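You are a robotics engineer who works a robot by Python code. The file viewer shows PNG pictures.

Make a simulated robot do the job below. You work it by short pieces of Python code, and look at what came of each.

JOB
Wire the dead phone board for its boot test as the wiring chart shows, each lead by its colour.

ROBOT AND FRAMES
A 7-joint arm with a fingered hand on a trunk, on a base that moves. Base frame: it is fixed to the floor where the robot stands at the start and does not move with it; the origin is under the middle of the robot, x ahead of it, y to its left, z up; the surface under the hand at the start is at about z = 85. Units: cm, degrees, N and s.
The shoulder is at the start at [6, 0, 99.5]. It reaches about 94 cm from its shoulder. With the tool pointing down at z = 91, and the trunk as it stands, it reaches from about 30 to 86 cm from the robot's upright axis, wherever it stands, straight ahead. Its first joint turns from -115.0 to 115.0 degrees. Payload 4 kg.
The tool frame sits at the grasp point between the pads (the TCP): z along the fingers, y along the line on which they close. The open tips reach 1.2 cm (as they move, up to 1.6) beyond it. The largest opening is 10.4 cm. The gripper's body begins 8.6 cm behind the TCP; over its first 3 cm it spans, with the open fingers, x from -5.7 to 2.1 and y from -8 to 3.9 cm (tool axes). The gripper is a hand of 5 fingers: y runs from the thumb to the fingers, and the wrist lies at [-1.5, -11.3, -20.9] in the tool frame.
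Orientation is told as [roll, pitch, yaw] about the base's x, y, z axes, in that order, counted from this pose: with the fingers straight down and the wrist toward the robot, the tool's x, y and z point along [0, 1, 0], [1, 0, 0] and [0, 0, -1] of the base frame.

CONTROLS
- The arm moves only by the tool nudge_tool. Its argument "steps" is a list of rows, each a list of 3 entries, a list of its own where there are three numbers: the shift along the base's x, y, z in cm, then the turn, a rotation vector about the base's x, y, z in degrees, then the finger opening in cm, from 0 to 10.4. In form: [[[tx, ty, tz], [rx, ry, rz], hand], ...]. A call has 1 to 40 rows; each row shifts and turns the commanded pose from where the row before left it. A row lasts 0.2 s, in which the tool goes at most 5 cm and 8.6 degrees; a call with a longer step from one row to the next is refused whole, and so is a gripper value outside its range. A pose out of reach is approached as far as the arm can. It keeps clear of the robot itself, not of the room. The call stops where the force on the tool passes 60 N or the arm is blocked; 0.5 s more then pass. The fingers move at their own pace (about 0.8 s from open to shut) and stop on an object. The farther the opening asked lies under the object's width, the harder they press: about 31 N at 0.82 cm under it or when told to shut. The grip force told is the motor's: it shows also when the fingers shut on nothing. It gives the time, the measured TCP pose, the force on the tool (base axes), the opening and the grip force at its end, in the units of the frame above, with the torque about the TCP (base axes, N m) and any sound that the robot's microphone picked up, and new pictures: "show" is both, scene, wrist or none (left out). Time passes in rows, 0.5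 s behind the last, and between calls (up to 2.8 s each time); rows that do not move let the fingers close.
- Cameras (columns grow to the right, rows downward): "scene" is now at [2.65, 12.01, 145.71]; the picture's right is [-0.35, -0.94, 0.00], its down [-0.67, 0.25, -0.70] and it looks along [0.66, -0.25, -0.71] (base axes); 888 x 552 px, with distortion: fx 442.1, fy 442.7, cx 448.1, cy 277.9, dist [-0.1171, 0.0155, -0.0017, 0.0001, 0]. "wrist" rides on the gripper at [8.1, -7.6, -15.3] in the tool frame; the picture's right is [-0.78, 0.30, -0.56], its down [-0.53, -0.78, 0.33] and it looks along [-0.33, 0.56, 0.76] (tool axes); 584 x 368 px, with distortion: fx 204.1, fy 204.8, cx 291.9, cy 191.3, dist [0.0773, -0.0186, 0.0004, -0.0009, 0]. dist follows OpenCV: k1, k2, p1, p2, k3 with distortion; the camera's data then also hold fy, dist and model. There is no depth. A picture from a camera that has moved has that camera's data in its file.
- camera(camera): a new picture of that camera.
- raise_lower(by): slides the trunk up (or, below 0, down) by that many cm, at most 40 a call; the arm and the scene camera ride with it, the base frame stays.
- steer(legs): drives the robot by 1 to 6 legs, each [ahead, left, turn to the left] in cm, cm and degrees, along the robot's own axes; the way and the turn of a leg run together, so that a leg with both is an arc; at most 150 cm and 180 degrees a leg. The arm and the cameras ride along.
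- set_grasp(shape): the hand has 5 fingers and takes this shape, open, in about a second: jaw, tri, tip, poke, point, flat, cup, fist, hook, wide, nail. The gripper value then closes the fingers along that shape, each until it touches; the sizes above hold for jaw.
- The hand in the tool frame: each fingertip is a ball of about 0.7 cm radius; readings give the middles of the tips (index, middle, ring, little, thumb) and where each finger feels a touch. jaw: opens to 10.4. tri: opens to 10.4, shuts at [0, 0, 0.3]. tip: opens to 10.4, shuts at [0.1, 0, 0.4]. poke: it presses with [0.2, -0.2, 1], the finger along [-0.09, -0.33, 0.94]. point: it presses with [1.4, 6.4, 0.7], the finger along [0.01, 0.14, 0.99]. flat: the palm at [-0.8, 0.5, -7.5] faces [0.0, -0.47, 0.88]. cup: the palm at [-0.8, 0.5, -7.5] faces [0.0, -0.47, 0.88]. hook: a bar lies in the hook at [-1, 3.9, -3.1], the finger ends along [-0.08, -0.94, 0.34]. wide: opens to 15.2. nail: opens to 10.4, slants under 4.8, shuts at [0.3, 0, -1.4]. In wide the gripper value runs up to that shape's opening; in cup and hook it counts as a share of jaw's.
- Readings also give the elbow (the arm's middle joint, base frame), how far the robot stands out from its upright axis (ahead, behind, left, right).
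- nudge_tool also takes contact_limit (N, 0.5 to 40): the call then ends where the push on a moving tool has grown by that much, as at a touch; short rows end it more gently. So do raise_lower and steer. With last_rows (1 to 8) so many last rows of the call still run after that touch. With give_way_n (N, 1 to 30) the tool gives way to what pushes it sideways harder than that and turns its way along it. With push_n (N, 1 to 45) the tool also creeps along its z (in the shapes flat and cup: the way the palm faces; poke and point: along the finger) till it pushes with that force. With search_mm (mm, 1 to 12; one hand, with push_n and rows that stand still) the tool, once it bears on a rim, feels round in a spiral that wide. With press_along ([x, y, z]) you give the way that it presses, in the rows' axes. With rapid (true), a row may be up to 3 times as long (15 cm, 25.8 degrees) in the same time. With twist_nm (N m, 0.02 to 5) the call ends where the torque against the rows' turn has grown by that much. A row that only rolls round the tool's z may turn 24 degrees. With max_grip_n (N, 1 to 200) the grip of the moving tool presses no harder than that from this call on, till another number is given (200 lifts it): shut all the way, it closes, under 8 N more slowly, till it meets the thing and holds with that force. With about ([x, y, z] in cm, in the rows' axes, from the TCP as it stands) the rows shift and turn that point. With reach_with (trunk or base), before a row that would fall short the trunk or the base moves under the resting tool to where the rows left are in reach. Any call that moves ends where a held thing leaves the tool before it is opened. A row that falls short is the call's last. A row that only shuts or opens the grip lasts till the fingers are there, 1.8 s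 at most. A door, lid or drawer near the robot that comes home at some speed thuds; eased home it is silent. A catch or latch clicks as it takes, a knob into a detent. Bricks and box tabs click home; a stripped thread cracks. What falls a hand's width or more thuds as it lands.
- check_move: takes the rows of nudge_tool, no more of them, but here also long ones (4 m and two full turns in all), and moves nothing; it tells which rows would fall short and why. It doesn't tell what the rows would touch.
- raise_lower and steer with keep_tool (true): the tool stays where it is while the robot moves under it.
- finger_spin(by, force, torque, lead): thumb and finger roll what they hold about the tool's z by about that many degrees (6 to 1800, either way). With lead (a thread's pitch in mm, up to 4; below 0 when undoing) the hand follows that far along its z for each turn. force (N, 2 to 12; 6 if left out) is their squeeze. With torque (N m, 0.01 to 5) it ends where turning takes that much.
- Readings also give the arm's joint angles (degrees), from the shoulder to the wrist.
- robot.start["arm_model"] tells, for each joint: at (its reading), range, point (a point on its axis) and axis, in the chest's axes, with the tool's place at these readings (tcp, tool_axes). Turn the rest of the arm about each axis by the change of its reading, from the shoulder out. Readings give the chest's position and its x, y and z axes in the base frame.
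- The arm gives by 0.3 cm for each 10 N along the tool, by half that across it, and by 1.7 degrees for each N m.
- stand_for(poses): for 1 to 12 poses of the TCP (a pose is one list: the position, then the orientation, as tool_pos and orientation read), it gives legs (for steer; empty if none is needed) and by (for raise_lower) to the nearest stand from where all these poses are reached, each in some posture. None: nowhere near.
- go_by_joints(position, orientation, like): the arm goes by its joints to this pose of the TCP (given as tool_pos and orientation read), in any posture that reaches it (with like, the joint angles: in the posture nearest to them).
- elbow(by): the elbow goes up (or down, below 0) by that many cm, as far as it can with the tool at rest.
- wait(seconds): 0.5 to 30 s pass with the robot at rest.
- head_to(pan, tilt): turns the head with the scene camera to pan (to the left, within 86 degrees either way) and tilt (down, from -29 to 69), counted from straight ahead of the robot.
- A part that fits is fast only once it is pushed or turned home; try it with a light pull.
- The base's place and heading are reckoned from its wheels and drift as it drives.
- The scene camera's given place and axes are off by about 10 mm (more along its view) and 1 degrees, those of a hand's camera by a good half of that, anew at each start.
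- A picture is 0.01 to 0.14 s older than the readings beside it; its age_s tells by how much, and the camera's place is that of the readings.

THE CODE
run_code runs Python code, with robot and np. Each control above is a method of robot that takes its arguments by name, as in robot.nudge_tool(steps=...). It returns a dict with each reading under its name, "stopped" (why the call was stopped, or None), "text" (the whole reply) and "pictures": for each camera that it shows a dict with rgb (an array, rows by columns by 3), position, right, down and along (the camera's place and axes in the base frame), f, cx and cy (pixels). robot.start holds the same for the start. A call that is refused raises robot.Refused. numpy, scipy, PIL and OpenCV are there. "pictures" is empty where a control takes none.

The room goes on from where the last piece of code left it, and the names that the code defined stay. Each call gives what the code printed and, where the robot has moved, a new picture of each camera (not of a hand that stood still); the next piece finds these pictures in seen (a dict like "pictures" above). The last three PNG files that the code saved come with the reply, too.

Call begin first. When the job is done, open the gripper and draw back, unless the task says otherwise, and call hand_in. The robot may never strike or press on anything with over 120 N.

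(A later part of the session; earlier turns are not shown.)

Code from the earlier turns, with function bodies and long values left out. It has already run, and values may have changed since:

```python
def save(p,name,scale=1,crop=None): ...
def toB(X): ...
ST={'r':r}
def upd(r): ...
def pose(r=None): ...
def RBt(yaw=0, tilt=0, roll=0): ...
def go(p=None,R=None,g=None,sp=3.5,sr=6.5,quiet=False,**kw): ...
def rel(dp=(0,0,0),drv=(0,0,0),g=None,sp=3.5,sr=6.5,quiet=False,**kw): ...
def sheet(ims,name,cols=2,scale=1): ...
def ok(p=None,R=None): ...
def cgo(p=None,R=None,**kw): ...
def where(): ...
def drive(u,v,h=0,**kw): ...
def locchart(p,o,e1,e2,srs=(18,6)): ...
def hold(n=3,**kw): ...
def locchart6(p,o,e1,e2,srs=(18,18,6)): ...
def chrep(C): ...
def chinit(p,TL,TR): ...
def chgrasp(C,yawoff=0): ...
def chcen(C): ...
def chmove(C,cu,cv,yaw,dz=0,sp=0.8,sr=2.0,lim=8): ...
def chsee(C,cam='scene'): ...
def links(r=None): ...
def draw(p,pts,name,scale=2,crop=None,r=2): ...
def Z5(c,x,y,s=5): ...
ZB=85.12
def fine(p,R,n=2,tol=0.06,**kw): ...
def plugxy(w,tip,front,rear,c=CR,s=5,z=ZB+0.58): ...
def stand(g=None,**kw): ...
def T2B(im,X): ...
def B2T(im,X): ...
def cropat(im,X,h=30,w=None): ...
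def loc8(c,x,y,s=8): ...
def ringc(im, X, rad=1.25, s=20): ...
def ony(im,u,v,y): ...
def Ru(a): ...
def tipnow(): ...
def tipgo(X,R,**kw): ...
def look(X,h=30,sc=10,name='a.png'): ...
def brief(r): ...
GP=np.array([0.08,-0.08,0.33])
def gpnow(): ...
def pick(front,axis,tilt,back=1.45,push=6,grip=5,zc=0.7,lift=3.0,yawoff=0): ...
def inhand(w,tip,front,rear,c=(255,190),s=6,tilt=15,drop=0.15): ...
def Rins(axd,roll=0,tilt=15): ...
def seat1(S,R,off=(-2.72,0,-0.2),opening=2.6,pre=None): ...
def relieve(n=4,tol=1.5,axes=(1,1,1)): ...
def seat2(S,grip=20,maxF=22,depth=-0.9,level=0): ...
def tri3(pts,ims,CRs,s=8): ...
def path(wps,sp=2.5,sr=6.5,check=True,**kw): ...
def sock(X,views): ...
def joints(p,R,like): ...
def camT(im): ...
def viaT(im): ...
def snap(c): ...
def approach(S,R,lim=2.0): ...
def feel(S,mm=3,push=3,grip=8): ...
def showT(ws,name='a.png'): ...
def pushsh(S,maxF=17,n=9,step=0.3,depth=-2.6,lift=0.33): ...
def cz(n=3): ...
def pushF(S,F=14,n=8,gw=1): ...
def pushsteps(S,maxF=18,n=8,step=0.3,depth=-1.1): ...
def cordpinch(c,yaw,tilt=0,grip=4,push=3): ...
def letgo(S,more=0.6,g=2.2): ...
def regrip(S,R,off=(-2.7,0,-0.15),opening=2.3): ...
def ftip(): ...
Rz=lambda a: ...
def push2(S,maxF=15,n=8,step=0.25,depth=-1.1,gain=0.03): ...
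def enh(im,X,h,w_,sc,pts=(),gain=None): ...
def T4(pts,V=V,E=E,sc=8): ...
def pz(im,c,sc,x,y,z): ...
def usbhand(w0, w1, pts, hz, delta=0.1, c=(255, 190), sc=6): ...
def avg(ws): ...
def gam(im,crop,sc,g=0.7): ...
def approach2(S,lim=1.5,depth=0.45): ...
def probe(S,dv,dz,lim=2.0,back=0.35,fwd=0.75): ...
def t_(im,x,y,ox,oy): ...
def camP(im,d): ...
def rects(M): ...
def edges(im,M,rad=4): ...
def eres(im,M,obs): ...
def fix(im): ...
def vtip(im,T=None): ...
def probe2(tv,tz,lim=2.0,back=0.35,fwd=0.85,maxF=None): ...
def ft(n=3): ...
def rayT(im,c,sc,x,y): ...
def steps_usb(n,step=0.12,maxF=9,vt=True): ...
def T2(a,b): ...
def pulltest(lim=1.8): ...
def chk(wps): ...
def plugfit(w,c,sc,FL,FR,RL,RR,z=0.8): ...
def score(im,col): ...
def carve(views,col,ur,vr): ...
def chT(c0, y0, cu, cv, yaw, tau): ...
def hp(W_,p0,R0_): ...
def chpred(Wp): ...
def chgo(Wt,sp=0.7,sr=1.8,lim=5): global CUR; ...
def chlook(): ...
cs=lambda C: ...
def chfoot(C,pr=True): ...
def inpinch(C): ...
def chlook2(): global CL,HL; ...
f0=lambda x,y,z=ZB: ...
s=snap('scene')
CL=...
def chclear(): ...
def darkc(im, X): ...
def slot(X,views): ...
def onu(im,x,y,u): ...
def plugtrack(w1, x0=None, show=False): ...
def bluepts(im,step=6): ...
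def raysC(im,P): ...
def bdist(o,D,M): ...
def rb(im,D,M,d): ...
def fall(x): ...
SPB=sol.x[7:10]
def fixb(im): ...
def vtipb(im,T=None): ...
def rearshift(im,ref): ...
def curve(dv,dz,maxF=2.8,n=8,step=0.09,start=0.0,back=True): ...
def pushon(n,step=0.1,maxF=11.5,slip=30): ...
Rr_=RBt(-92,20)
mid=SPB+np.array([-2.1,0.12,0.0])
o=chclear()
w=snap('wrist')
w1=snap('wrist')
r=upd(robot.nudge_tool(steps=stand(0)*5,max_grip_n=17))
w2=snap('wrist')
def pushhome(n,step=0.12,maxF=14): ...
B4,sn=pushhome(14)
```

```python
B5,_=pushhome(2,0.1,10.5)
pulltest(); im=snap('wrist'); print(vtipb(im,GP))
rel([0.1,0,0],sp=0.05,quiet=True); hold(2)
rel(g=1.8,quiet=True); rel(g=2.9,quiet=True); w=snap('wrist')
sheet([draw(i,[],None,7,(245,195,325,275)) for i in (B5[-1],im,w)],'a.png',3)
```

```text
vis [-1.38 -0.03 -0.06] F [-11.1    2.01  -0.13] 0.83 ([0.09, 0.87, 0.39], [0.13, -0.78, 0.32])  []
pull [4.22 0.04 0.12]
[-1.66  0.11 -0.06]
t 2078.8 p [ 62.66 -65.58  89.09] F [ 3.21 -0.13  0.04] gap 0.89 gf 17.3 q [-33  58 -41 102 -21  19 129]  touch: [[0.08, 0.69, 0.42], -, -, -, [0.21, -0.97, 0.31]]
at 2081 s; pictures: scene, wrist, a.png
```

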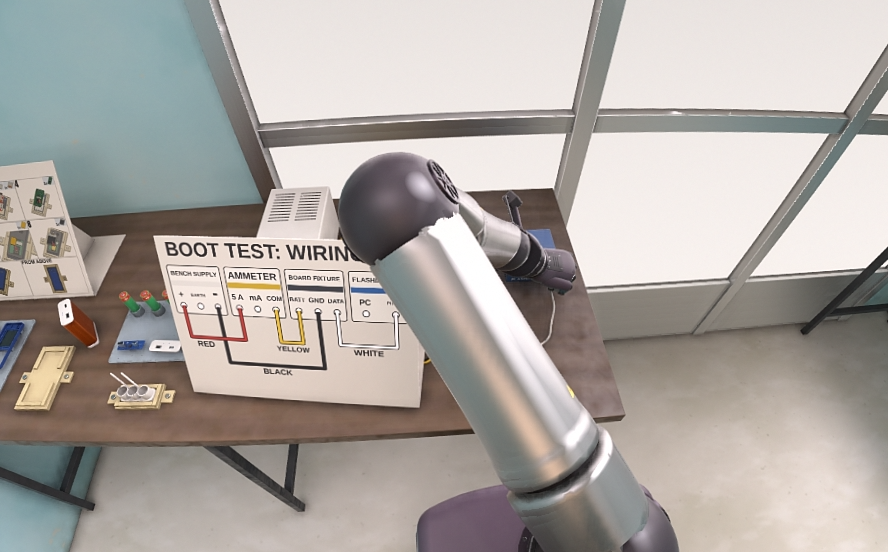

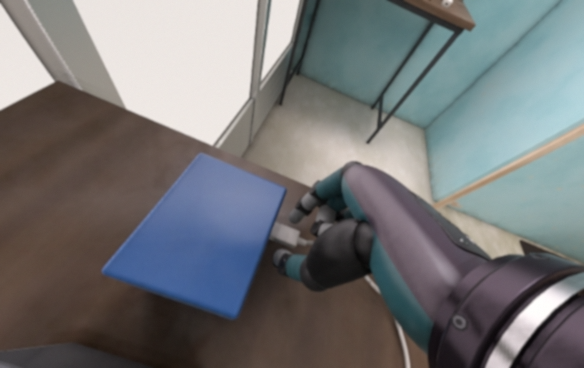

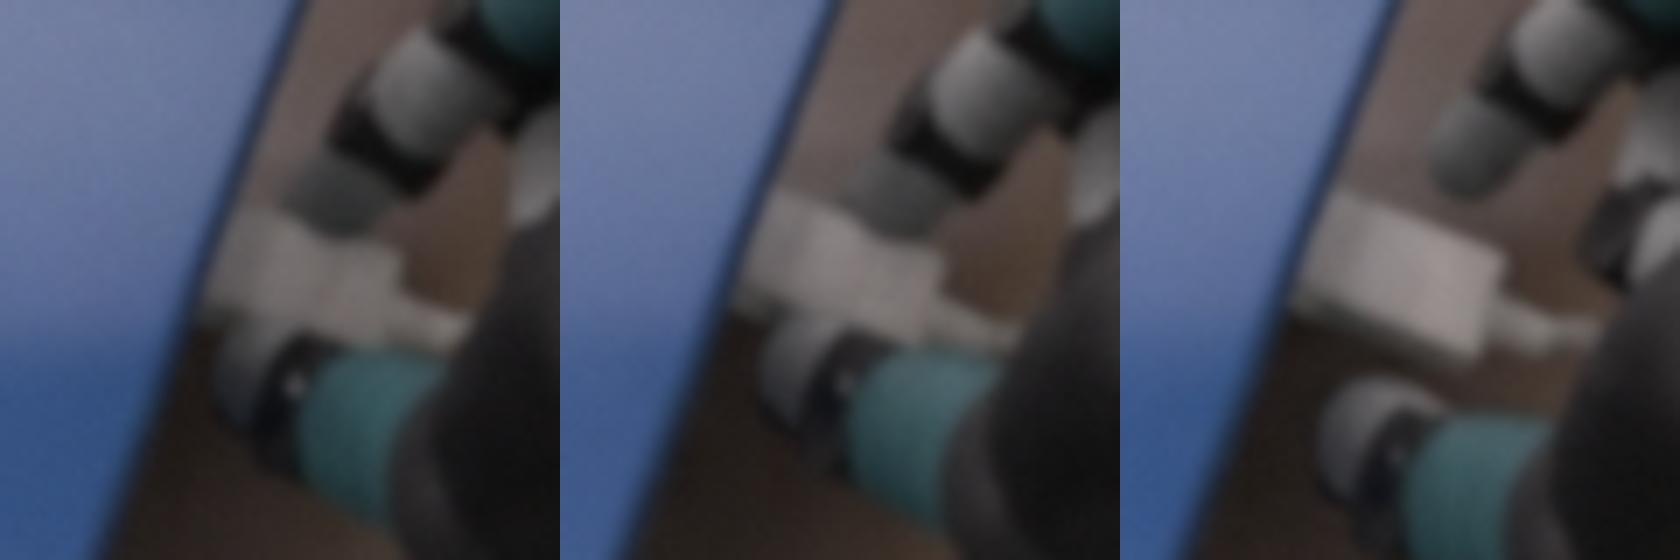

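```python
p,R=pose()
go(p-R[:,2]*4+[-0.3,0,0],sp=0.7,contact_limit=2.5,quiet=True); chclear()
cgo([57,-68,95],RBt(-70,8),sp=2,sr=4,quiet=True); chclear()
cgo([54,-69,92],RBt(-50,3),sp=2,sr=4,quiet=True); hold(2); chclear(); V3=[avg([snap('wrist') for i in range(3)])]
cgo([56,-68,93],RBt(-10,3),sp=2,sr=4,quiet=True); hold(2); chclear(); V3.append(avg([snap('wrist') for i in range(3)]))
sheet([draw(im,[SPB],None,8,cropat(im,SPB+[-1.5,0,0],40,45)) for im in V3],'a.png',2)
```

```text
axis to chart {'upper': 31.3, 'fore': 12.0, 'wrist': 13.4, 'hand': 18.4, 'cam': 20.8} elbow [ 32.91 -39.88 137.42]
axis to chart {'upper': 36.0, 'fore': 18.7, 'wrist': 18.9, 'hand': 22.1, 'cam': 20.0} elbow [ 30.55 -45.96 142.43]
t 2087.3 p [ 54.01 -68.93  91.96] F [ 0.06  0.12 -0.14] gap 2.52 gf 0.1 q [-27  43 -45 121 -45  -5  96] 
axis to chart {'upper': 33.9, 'fore': 21.3, 'wrist': 22.6, 'hand': 24.9, 'cam': 18.6} elbow [ 32.28 -44.49 140.5 ]
t 2090.3 p [ 56.01 -68.26  93.03] F [-0.01  0.02 -0.04] gap 2.52 gf 0.1 q [-17  44 -46 118 -68 -35  77] 
axis to chart {'upper': 33.7, 'fore': 26.2, 'wrist': 28.8, 'hand': 28.8, 'cam': 19.4} elbow [ 33.99 -48.43 140.53]
at 2090 s; pictures: scene, wrist, a.png
```

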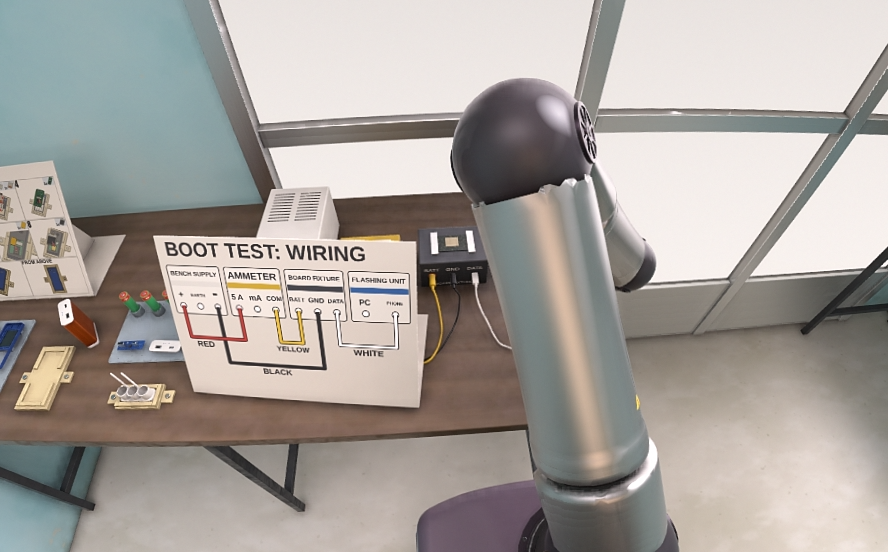

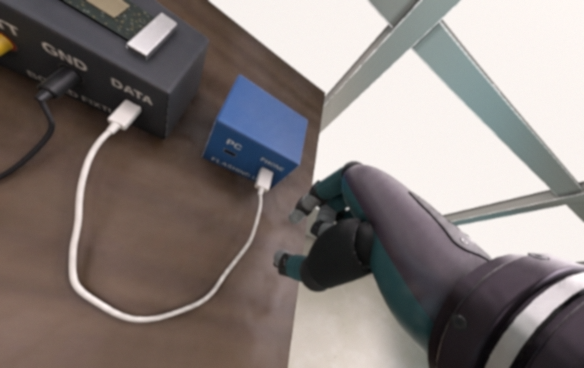

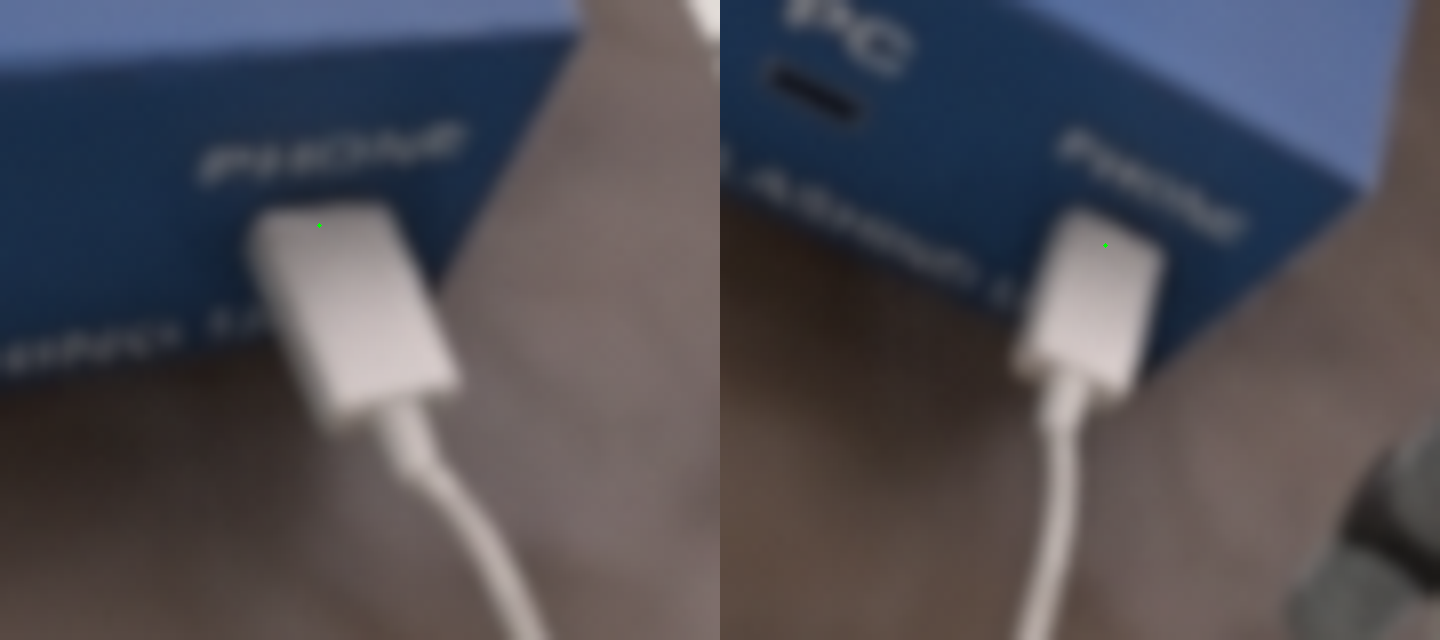

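```python
cgo([48,-64,98],RBt(-5,3),sp=2.5,quiet=True); chclear()
drive(-14,-52,keep_tool=True)
cgo([33,-52,98],RBt(-5,0,-15),sp=2.5); chclear()
upd(robot.set_grasp(shape='poke')); brief(ST['r']); print(ST['r']['fingertips'])
drive(-15,-42)
upd(robot.head_to(pan=12,tilt=48))
s=snap('scene'); CL=locchart6(s,*CL); d=chfoot(CL); chclear(); save(s,'a.png',1.6)
```

```text
axis to chart {'upper': 41.0, 'fore': 30.2, 'wrist': 27.3, 'hand': 24.3, 'cam': 18.7} elbow [ 24.02 -48.78 146.91]
base (array([-13.49, -52.03]), -0.3000000000000007) None
t 2098.3 p [ 32.93 -52.1   97.99] F [-0.26 -0.17 -0.3 ] gap 2.52 gf 0.0 q [-55  36 -61 140 -26 -38  49] 
axis to chart {'upper': 55.0, 'fore': 35.0, 'wrist': 28.9, 'hand': 16.4, 'cam': 25.8} elbow [  4.73 -34.97 143.46]
t 2099.9 p [ 32.93 -52.06  97.97] F [-0.49  0.28  0.1 ] gap 0.0 gf 0.0 q [-55  36 -61 140 -26 -37  49] 
[[0.22, 0.57, 0.46], [-0.94, -0.34, -4.44], [-2.49, -0.72, -5.0], [-3.85, -0.9, -5.7], [1.05, -0.02, -3.69]]
base (array([-15.11, -42.1 ]), 0.1999999999999993) None
Traceback (most recent call last):
  File "code293", line 7, in <module>
    s=snap('scene'); CL=locchart6(s,*CL); d=chfoot(CL); chclear(); save(s,'a.png',1.6)
                        ~~~~~~~~~^^^^^^^
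  File "code23", line 4, in locchart6
    M=match(p,o,e1,e2,sr)
  File "code17", line 17, in match
    im,m,uv=rectify(p,O-ex*pad/S-ey*pad/S,ex,ey,CWd+2*pad/S,CHt+2*pad/S,S); g=cv2.GaussianBlur(gray(im),(0,0),0.8); out=[]
            ~~~~~~~^^^^^^^^^^^^^^^^^^^^^^^^^^^^^^^^^^^^^^^^^^^^^^^^^^^^^^^
  File "code16", line 4, in rectify
    xs,ys=np.meshgrid((np.arange(int(w*s))+.5)/s,(np.arange(int(h*s))+.5)/s)
                                 ~~~^^^^^
TypeError: only length-1 arrays can be converted to Python scalars
at 2103 s; pictures: scene, wrist
```

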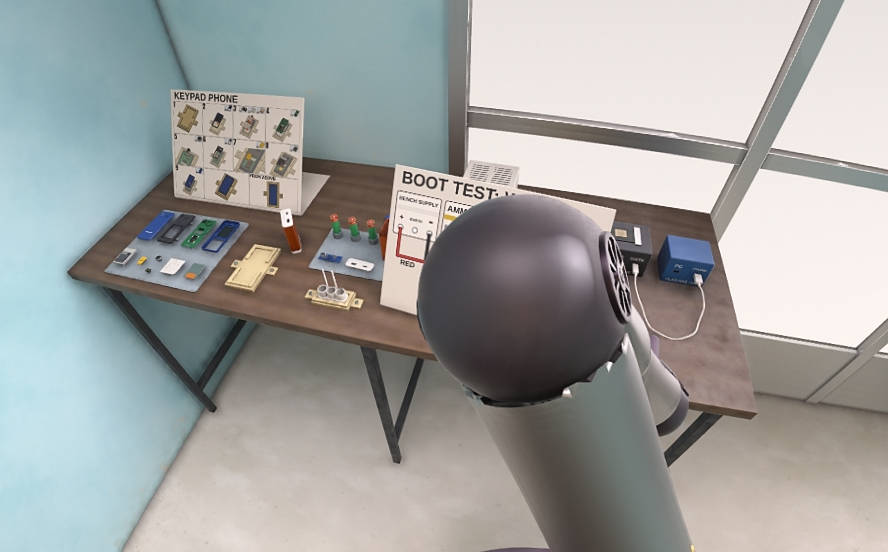

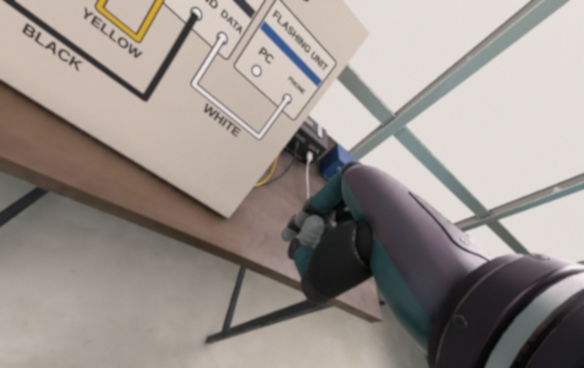

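```python
S=12
drive(-15,-22,keep_tool=True)
upd(robot.head_to(pan=0,tilt=48))
s=snap('scene'); CL=locchart6(s,*CL); d=chfoot(CL); chclear(); save(s,'a.png',1.8)
Cw=locchart6(snap('wrist'),*CL); chfoot(Cw); print(pose()[0])
```

```text
base (array([-15.39, -22.46]), -0.40000000000000036) None
n 112 rms 0.10422266824678064
FL [44.73  2.25 85.51]  FR [ 38.08 -39.22  86.07]  RL [63.48 -0.75 85.9 ]  RR [ 56.83 -42.22  86.46]  com [ 49.35 -19.65  93.86]  cen [ 50.68 -19.97  85.99]  up [-0.02  0.02  1.  ]  yaw -9.1
clear at {(33.5, -75): np.float64(1.5), (40, -75): np.float64(1.6), (34, -55): np.float64(1.1), (41, -45): np.float64(1.1), (46, -53): np.float64(1.3), (47.4, -39): np.float64(1.1), (54, -49): np.float64(1.4), (56.5, -50.6): np.float64(1.5)}
axis to chart {'upper': 49.2, 'fore': 34.3, 'wrist': 27.5, 'hand': 12.0, 'cam': 27.7} elbow [ 14.93 -18.15 140.28]
n 33 rms 0.1830370080555715
FL [44.79  2.16 85.05]  FR [ 38.83 -39.41  85.56]  RL [63.59 -0.53 85.69]  RR [ 57.63 -42.1   86.2 ]  com [ 49.68 -19.65  93.48]  cen [ 51.11 -19.95  85.62]  up [-0.03  0.02  1.  ]  yaw -8.1
clear at {(33.5, -75): np.float64(0.9), (40, -75): np.float64(1.1), (34, -55): np.float64(0.6), (41, -45): np.float64(0.6), (46, -53): np.float64(0.9), (47.4, -39): np.float64(0.7), (54, -49): np.float64(1.1), (56.5, -50.6): np.float64(1.2)}
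[ 31.04 -42.51  97.94]
at 2108 s; pictures: scene, wrist, a.png
```

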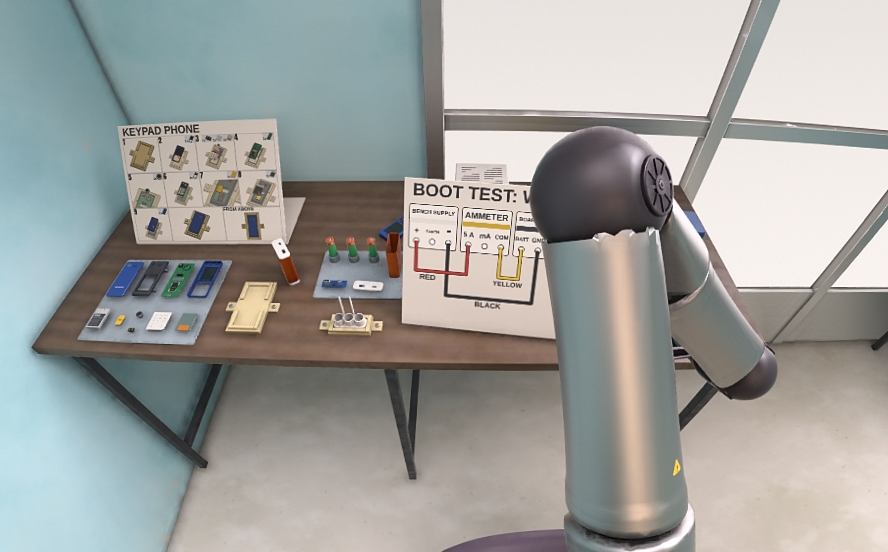

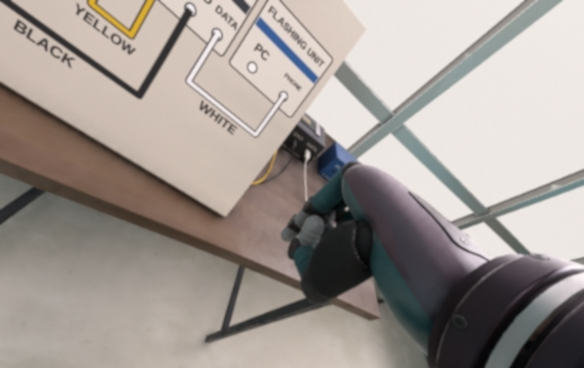

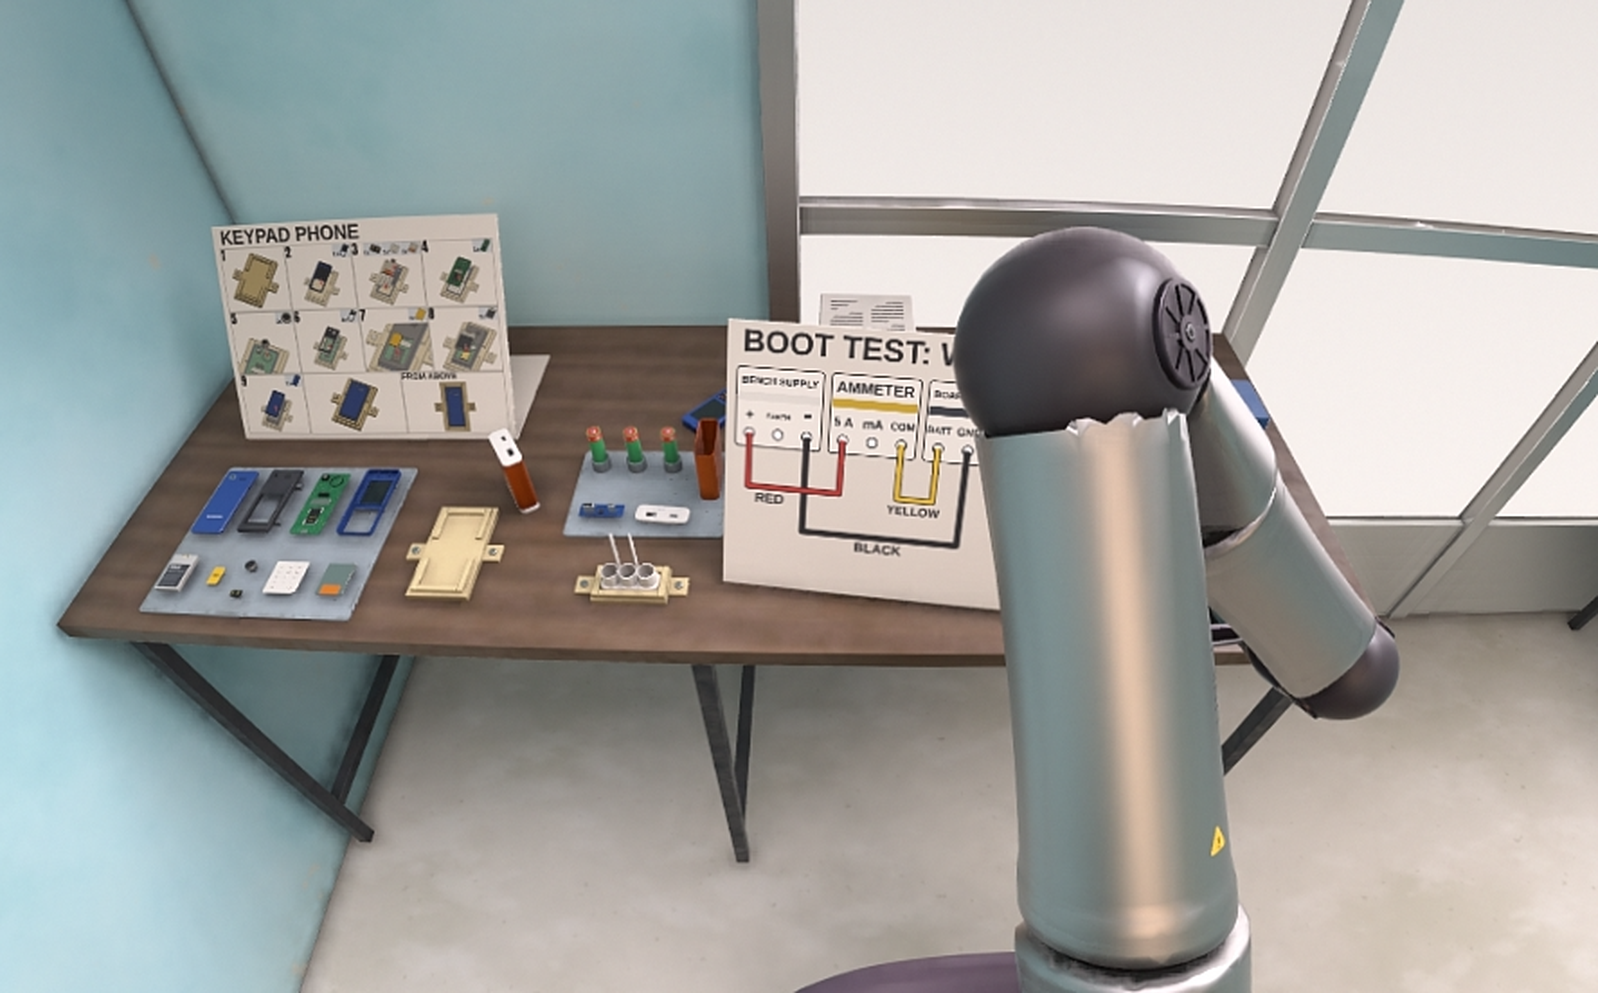

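```python
J0=np.array([[47.32,41.07],[47.44,31.11],[42.79,18.74],[42.68,7.55]])
def orig(s,pix):
    Jn=np.array([pz(s,(0,0),1.8,x,y,ZB+.6)[:2] for x,y in pix]); print(Jn-J0)
    a=J0-J0.mean(0); b=Jn-Jn.mean(0); th=np.arctan2((a[:,0]*b[:,1]-a[:,1]*b[:,0]).sum(),(a*b).sum()); R2=Rz(np.degrees(th))[:2,:2]
    c_=R2@(np.array([54.25,-21.15])-J0.mean(0))+Jn.mean(0); print('old centre now',c_,'yaw',np.degrees(th)-0.6); return c_
CO=orig(s,[(415,552),(494,552),(584,584),(679,585)])
o,e1,e2=CL; PT=o+34*e1+27.2*e2; print(PT)
PK=np.array([0.22,0.57,0.46]) # fingertip ball centre
Rp=RBt(-5,0,-25)
nb=np.cross(e2,e1); nb*=-np.sign(nb[2]); ball=PT-nb*0.7
cgo(ball+[-5,0,4]-Rp@PK,Rp,sp=2,sr=4); chclear()
go(ball+[-1.5,0,0]-Rp@PK,Rp,sp=0.8,contact_limit=3); chclear()
w=snap('wrist'); save(draw(w,[PT],None,2.5),'a.png')
```

```text
[[ 2.02 -0.18]
 [ 1.84 -0.39]
 [ 1.59 -0.08]
 [ 1.45 -0.09]]
old centre now [ 55.14 -21.5 ] yaw -1.6475731631668755
[ 40.4  -31.5   88.43]
t 2110.2 p [ 34.2  -31.49  92.93] F [ 0.02  0.32 -0.1 ] gap 0.0 gf 0.0 q [-23  53 -45 135 -19 -67  38] 
Traceback (most recent call last):
  File "code296", line 11, in <module>
    cgo(ball+[-5,0,4]-Rp@PK,Rp,sp=2,sr=4); chclear()
                                           ~~~~~~~^^
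  File "code266", line 9, in chclear
    L=links(); p,R=pose(); segs=dict(upper=(L[1],L[3]),fore=(L[3],L[5]),wrist=(L[5],L[6]),hand=(L[6],p),cam=(p+R@np.array([8.1,-7.6,-15.3]),)*2)
  File "code36", line 4, in links
    return toB(fk(r['joint angles'])[2]@Rch_.T+np.array(r['chest position']))
               ~~^^^^^^^^^^^^^^^^^^^
  File "code5", line 9, in fk
    pts.append(R@PT[i]+t)
               ~^~~~~~
ValueError: matmul: Input operand 1 does not have enough dimensions (has 0, gufunc core with signature (n?,k),(k,m?)->(n?,m?) requires 1)
at 2110 s; pictures: scene, wrist
```

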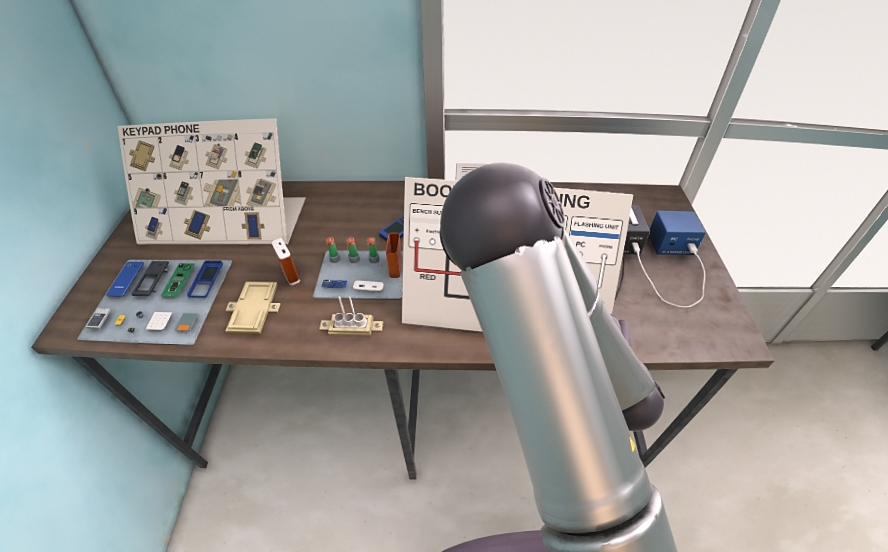

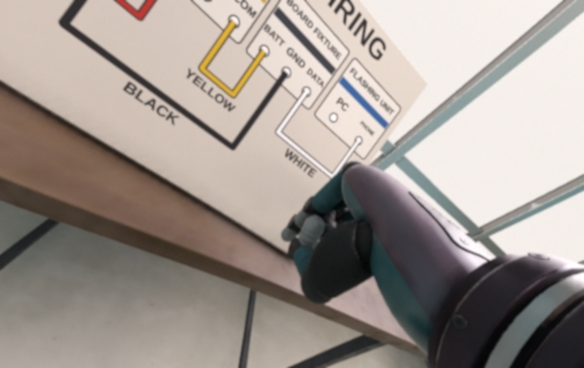

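```python
pushpt=PT.copy(); PT=np.array(robot.start['arm_model']['point']); chclear()
go(ball+[-1.3,0,0]-Rp@PK,Rp,sp=0.8,contact_limit=3); chclear()
def chboth():
    global CL
    try:
        Cs=locchart6(snap('scene'),*CL); ds=chfoot(Cs,False); print('scene',{k:np.round(ds[k],1).tolist() for k in('FL','FR','RL','RR','cen')}); CL=Cs
    except Exception as e: print('scene fit failed',e)
    try:
        Cw=locchart6(snap('wrist'),*CL); ds=chfoot(Cw,False); print('wrist',{k:np.round(ds[k],1).tolist() for k in('FL','FR','RL','RR','cen')})
    except Exception as e: print('wrist fit failed',e)
r=rel([2.8,-0.5,0],sp=0.25,contact_limit=5); print(ft(1)[0]); chboth()
```

```text
axis to chart {'upper': 46.1, 'fore': 31.0, 'wrist': 24.0, 'hand': 7.6, 'cam': 24.9} elbow [ 16.97 -11.42 135.93]
t 2112.8 p [ 37.62 -31.49  89.1 ] F [-0.75 -0.3   0.3 ] gap 0.0 gf 0.1 q [-21  61 -41 127 -14 -67  39] 
axis to chart {'upper': 41.6, 'fore': 26.1, 'wrist': 19.2, 'hand': 2.8, 'cam': 20.1} elbow [ 19.82 -11.4  131.85]
t 2115.8 p [ 40.11 -32.25  88.99] F [-1.42 -0.48  1.7 ] gap 0.0 gf 0.2 q [-20  61 -40 122 -16 -63  40]  touch: [[0.72, 0.06, 1.05], -, -, -, -]
[-2.42 -0.1   0.86]
n 58 rms 0.13959637909407085
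scene {'FL': [44.8, 2.3, 85.4], 'FR': [38.5, -39.2, 85.7], 'RL': [63.6, -0.5, 85.8], 'RR': [57.3, -42.1, 86.1], 'cen': [50.9, -19.9, 85.8]}
n 39 rms 0.17402156711033362
wrist {'FL': [44.7, 2.1, 85.2], 'FR': [38.8, -39.4, 85.7], 'RL': [63.5, -0.5, 85.9], 'RR': [57.6, -42.1, 86.4], 'cen': [51.1, -20.0, 85.8]}
at 2116 s; pictures: scene, wrist
```

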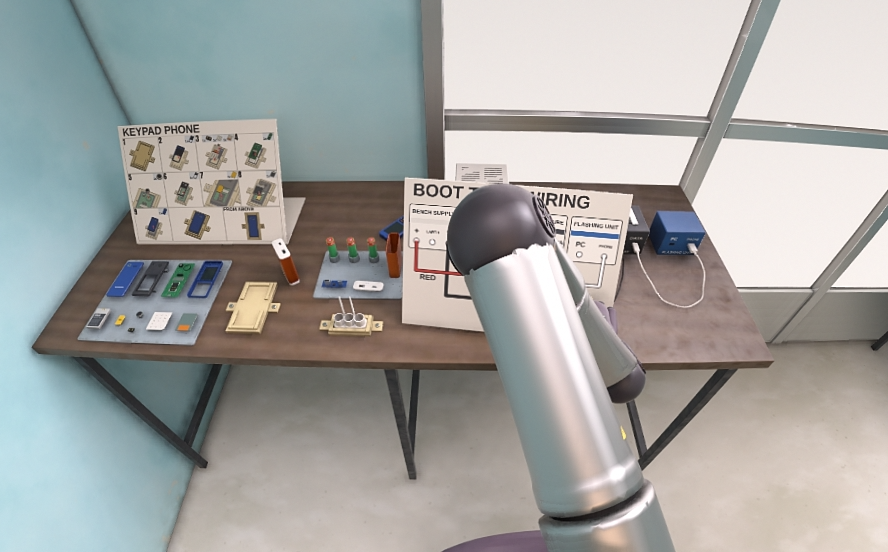

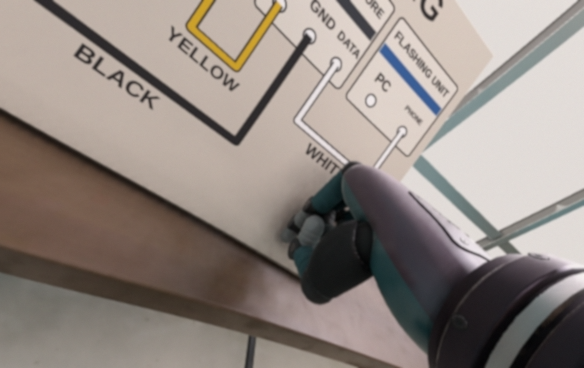

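```python
r=rel([1.5,-0.25,0.05],sp=0.15,contact_limit=4); print(r['fingertips'][0],ft(1)[0]); chboth()
```

```text
t 2119.1 p [ 41.96 -32.42  89.01] F [-2.54 -0.16  1.4 ] gap 0.0 gf 0.0 q [-20  62 -41 120 -16 -61  41]  touch: [[0.57, -0.49, 0.95], [-1.17, 3.74, -2.34], -, -, -]
[0.37, -0.7, -0.01] [-3.17  0.11  1.14]
n 57 rms 0.1382923308766312
scene {'FL': [44.6, 2.4, 85.5], 'FR': [40.2, -39.4, 85.8], 'RL': [63.5, 0.4, 85.7], 'RR': [59.1, -41.4, 86.0], 'cen': [51.7, -19.5, 85.7]}
n 40 rms 0.17356670763464707
wrist {'FL': [44.7, 2.1, 85.2], 'FR': [40.7, -39.7, 85.8], 'RL': [63.6, 0.3, 85.8], 'RR': [59.6, -41.5, 86.3], 'cen': [52.0, -19.7, 85.8]}
at 2120 s; pictures: scene, wrist
```

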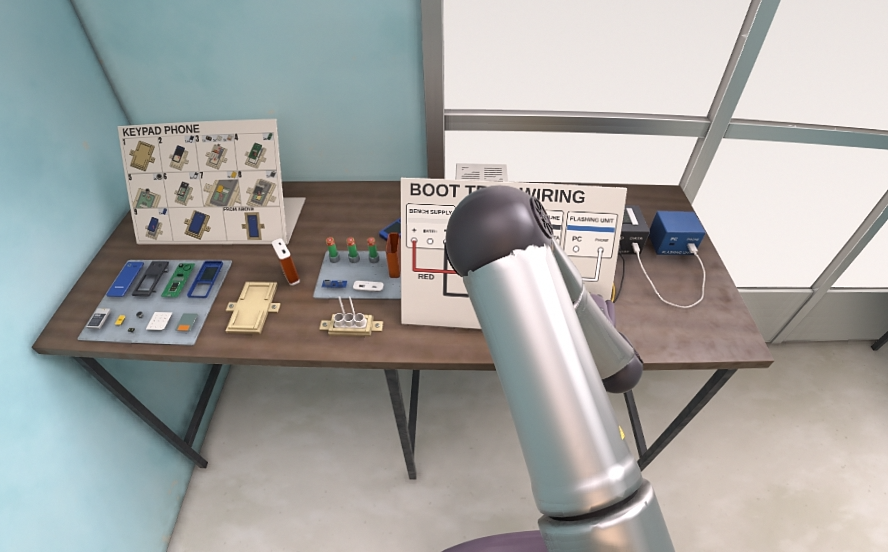

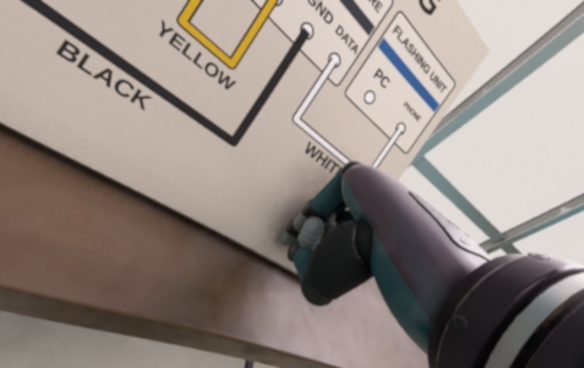

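```python
r=rel([1.9,-0.5,0.05],sp=0.15,contact_limit=3.5); print(r['fingertips'][0],ft(1)[0]); chboth()
```

```text
t 2123.2 p [ 43.56 -32.86  89.13] F [-2.26 -1.23 -0.1 ] gap 0.0 gf 0.0 q [-19  62 -41 116 -17 -58  42]  touch: [[0.52, 0.5, 1.1], -, -, -, -]
[0.24, 0.11, 0.29] [-2.68 -0.59  0.72]
n 60 rms 0.11847788615939471
scene {'FL': [42.7, 1.2, 85.4], 'FR': [43.7, -40.7, 85.5], 'RL': [61.7, 1.7, 85.9], 'RR': [62.7, -40.3, 86.0], 'cen': [52.6, -19.5, 85.7]}
n 39 rms 0.17460680172598472
wrist {'FL': [42.8, 1.1, 85.3], 'FR': [44.2, -40.9, 85.5], 'RL': [61.8, 1.7, 86.1], 'RR': [63.1, -40.3, 86.4], 'cen': [52.9, -19.6, 85.8]}
at 2124 s; pictures: scene, wrist
```

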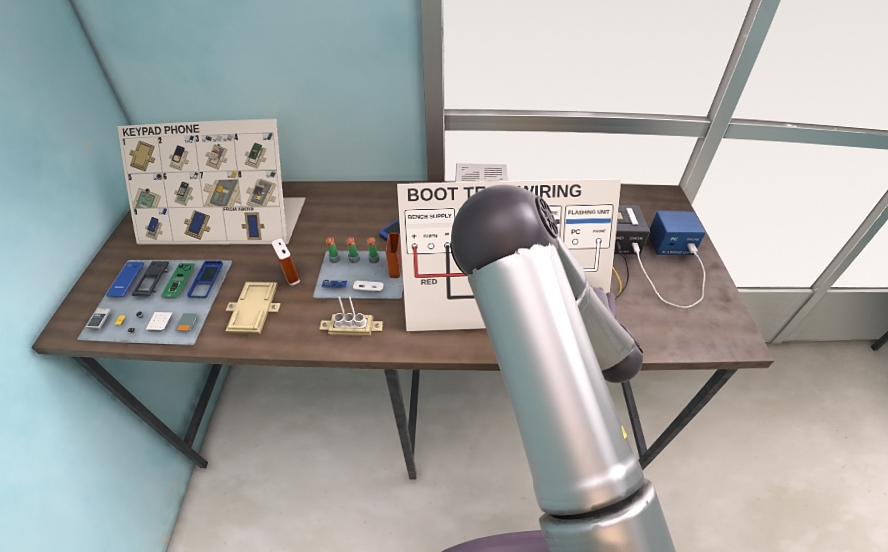

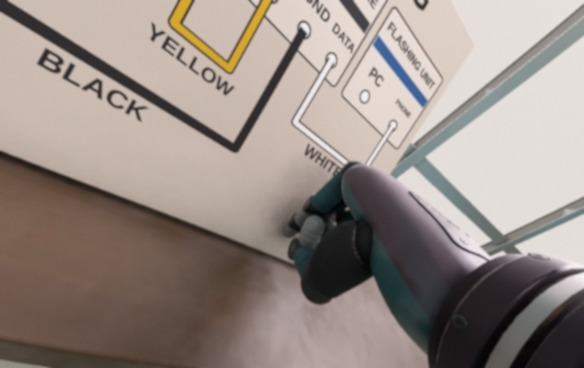

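```python
rel([-5,0,2],sp=0.8,contact_limit=4,quiet=True)
cgo([33,-36,94],Rp,sp=2,quiet=True); chboth()
cgo([33,-52,97],RBt(0,0,-15),sp=2.5,quiet=True); chclear()
drive(-4,-50,keep_tool=True)
cgo([44,-60,98],RBt(20,0),sp=2.5,quiet=True); chclear()
cgo([60,-58,98],RBt(60,0),sp=2.5,sr=5,quiet=True); hold(2); chclear()
w=avg([snap('wrist') for i in range(3)]); save(gam(w,(60,0,400,240),4,0.8),'a.png')
```

```text
n 67 rms 0.11835601283286203
scene {'FL': [42.7, 1.2, 85.5], 'FR': [43.5, -40.8, 85.5], 'RL': [61.6, 1.6, 86.2], 'RR': [62.5, -40.4, 86.2], 'cen': [52.5, -19.6, 85.8]}
n 61 rms 0.1520679346890846
wrist {'FL': [42.8, 1.0, 85.2], 'FR': [44.1, -41.0, 85.4], 'RL': [61.8, 1.6, 86.1], 'RR': [63.1, -40.4, 86.3], 'cen': [52.9, -19.7, 85.7]}
axis to chart {'upper': 43.7, 'fore': 39.2, 'wrist': 33.0, 'hand': 18.6, 'cam': 30.7} elbow [ 19.75 -25.72 134.87]
base (array([ -5.79, -44.  ]), 0.09999999999999964) None
axis to chart {'upper': 41.4, 'fore': 33.4, 'wrist': 29.4, 'hand': 20.1, 'cam': 25.7} elbow [ 25.25 -37.52 138.44]
t 2141.0 p [ 59.83 -57.99  98.1 ] F [-0.06  0.03 -0.33] gap 0.0 gf 0.1 q [  1  67 -51  59 -96 -86  68] 
axis to chart {'upper': 30.7, 'fore': 24.2, 'wrist': 24.6, 'hand': 19.4, 'cam': 21.5} elbow [ 31.97 -44.75 128.89]
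at 2141 s; pictures: scene, wrist, a.png
```

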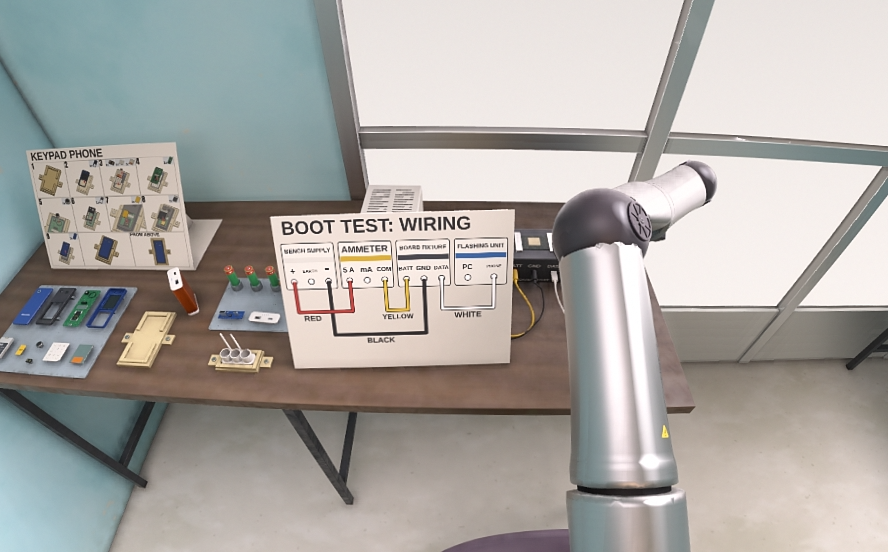

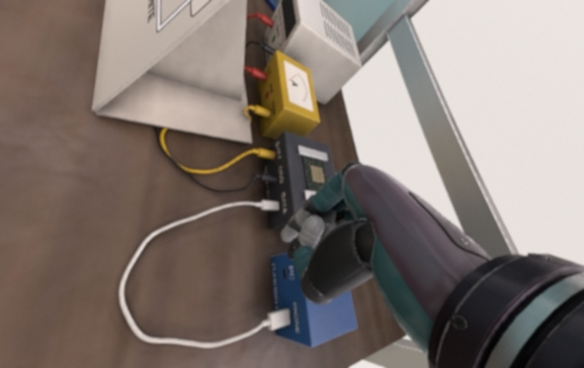

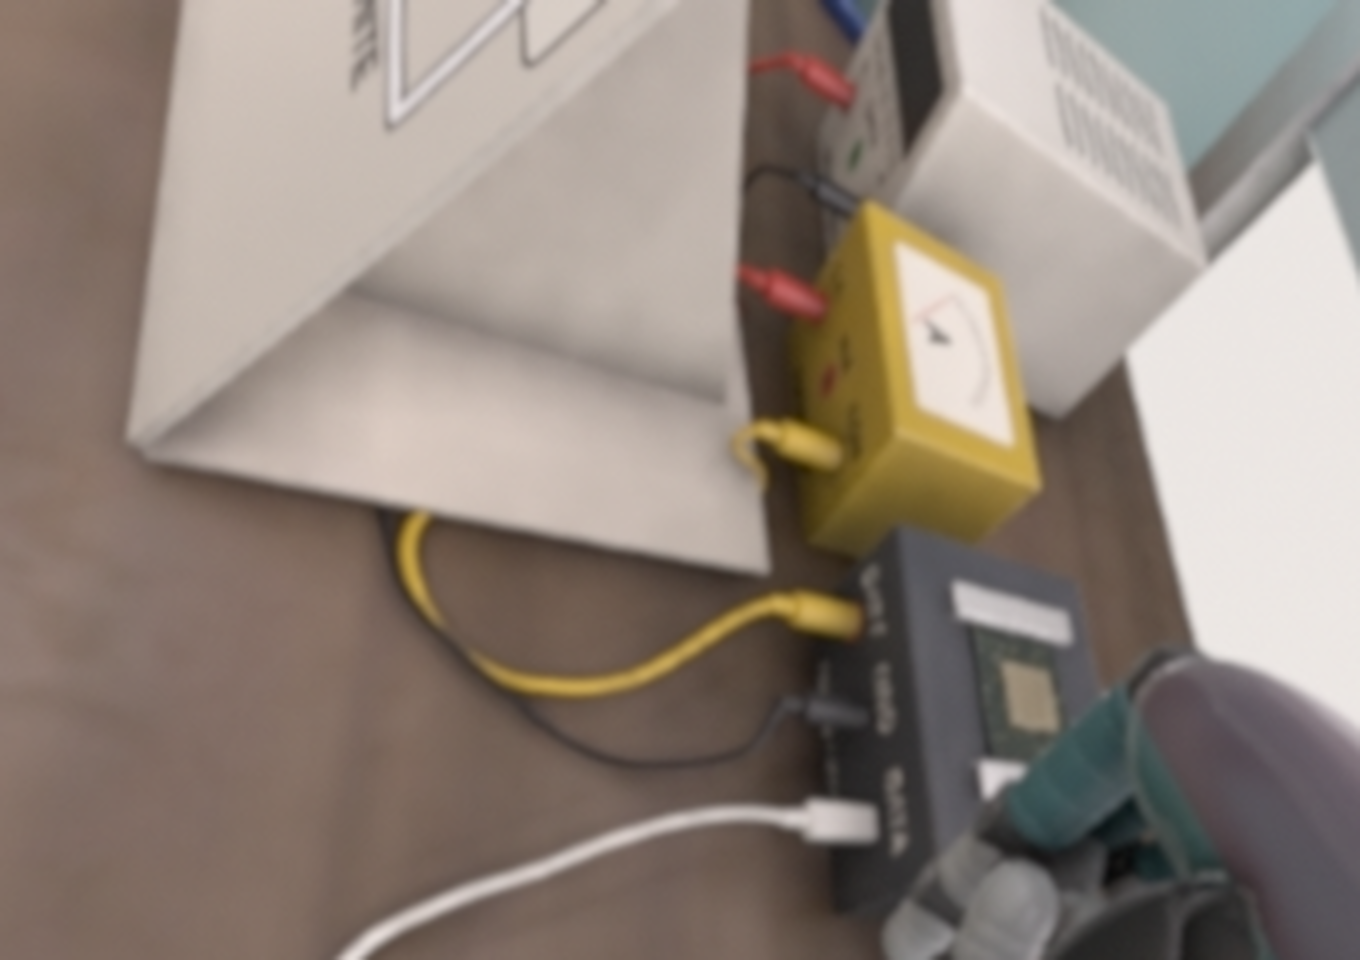

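```python
print(where())
done=False
for p_,R_ in [([69,-49,99],RBt(70,0)),([67,-50,99],RBt(60,0)),([65,-50,99],RBt(50,0))]:
    if ok(p_,R_): go(p_,R_,sp=1.5,sr=4,contact_limit=4); done=True; break
hold(2); chclear()
w=avg([snap('wrist') for i in range(4)]); save(gam(w,(120,40,360,280),5,0.75),'a.png')
```

```text
(array([ -5.8 , -43.98]), 0.09999999999999964)
t 2146.8 p [ 69.21 -49.24  99.03] F [-0.56  0.16  0.2 ] gap 0.0 gf 0.1 q [  6  79 -49  20 -96 -88  88] 
t 2147.8 p [ 69.2  -49.25  99.05] F [-0.16 -0.36 -0.04] gap 0.0 gf 0.1 q [  6  79 -49  20 -96 -88  88] 
axis to chart {'upper': 26.0, 'fore': 17.3, 'wrist': 19.2, 'hand': 17.5, 'cam': 13.2} elbow [ 34.05 -47.61 121.66]
at 2148 s; pictures: scene, wrist, a.png
```

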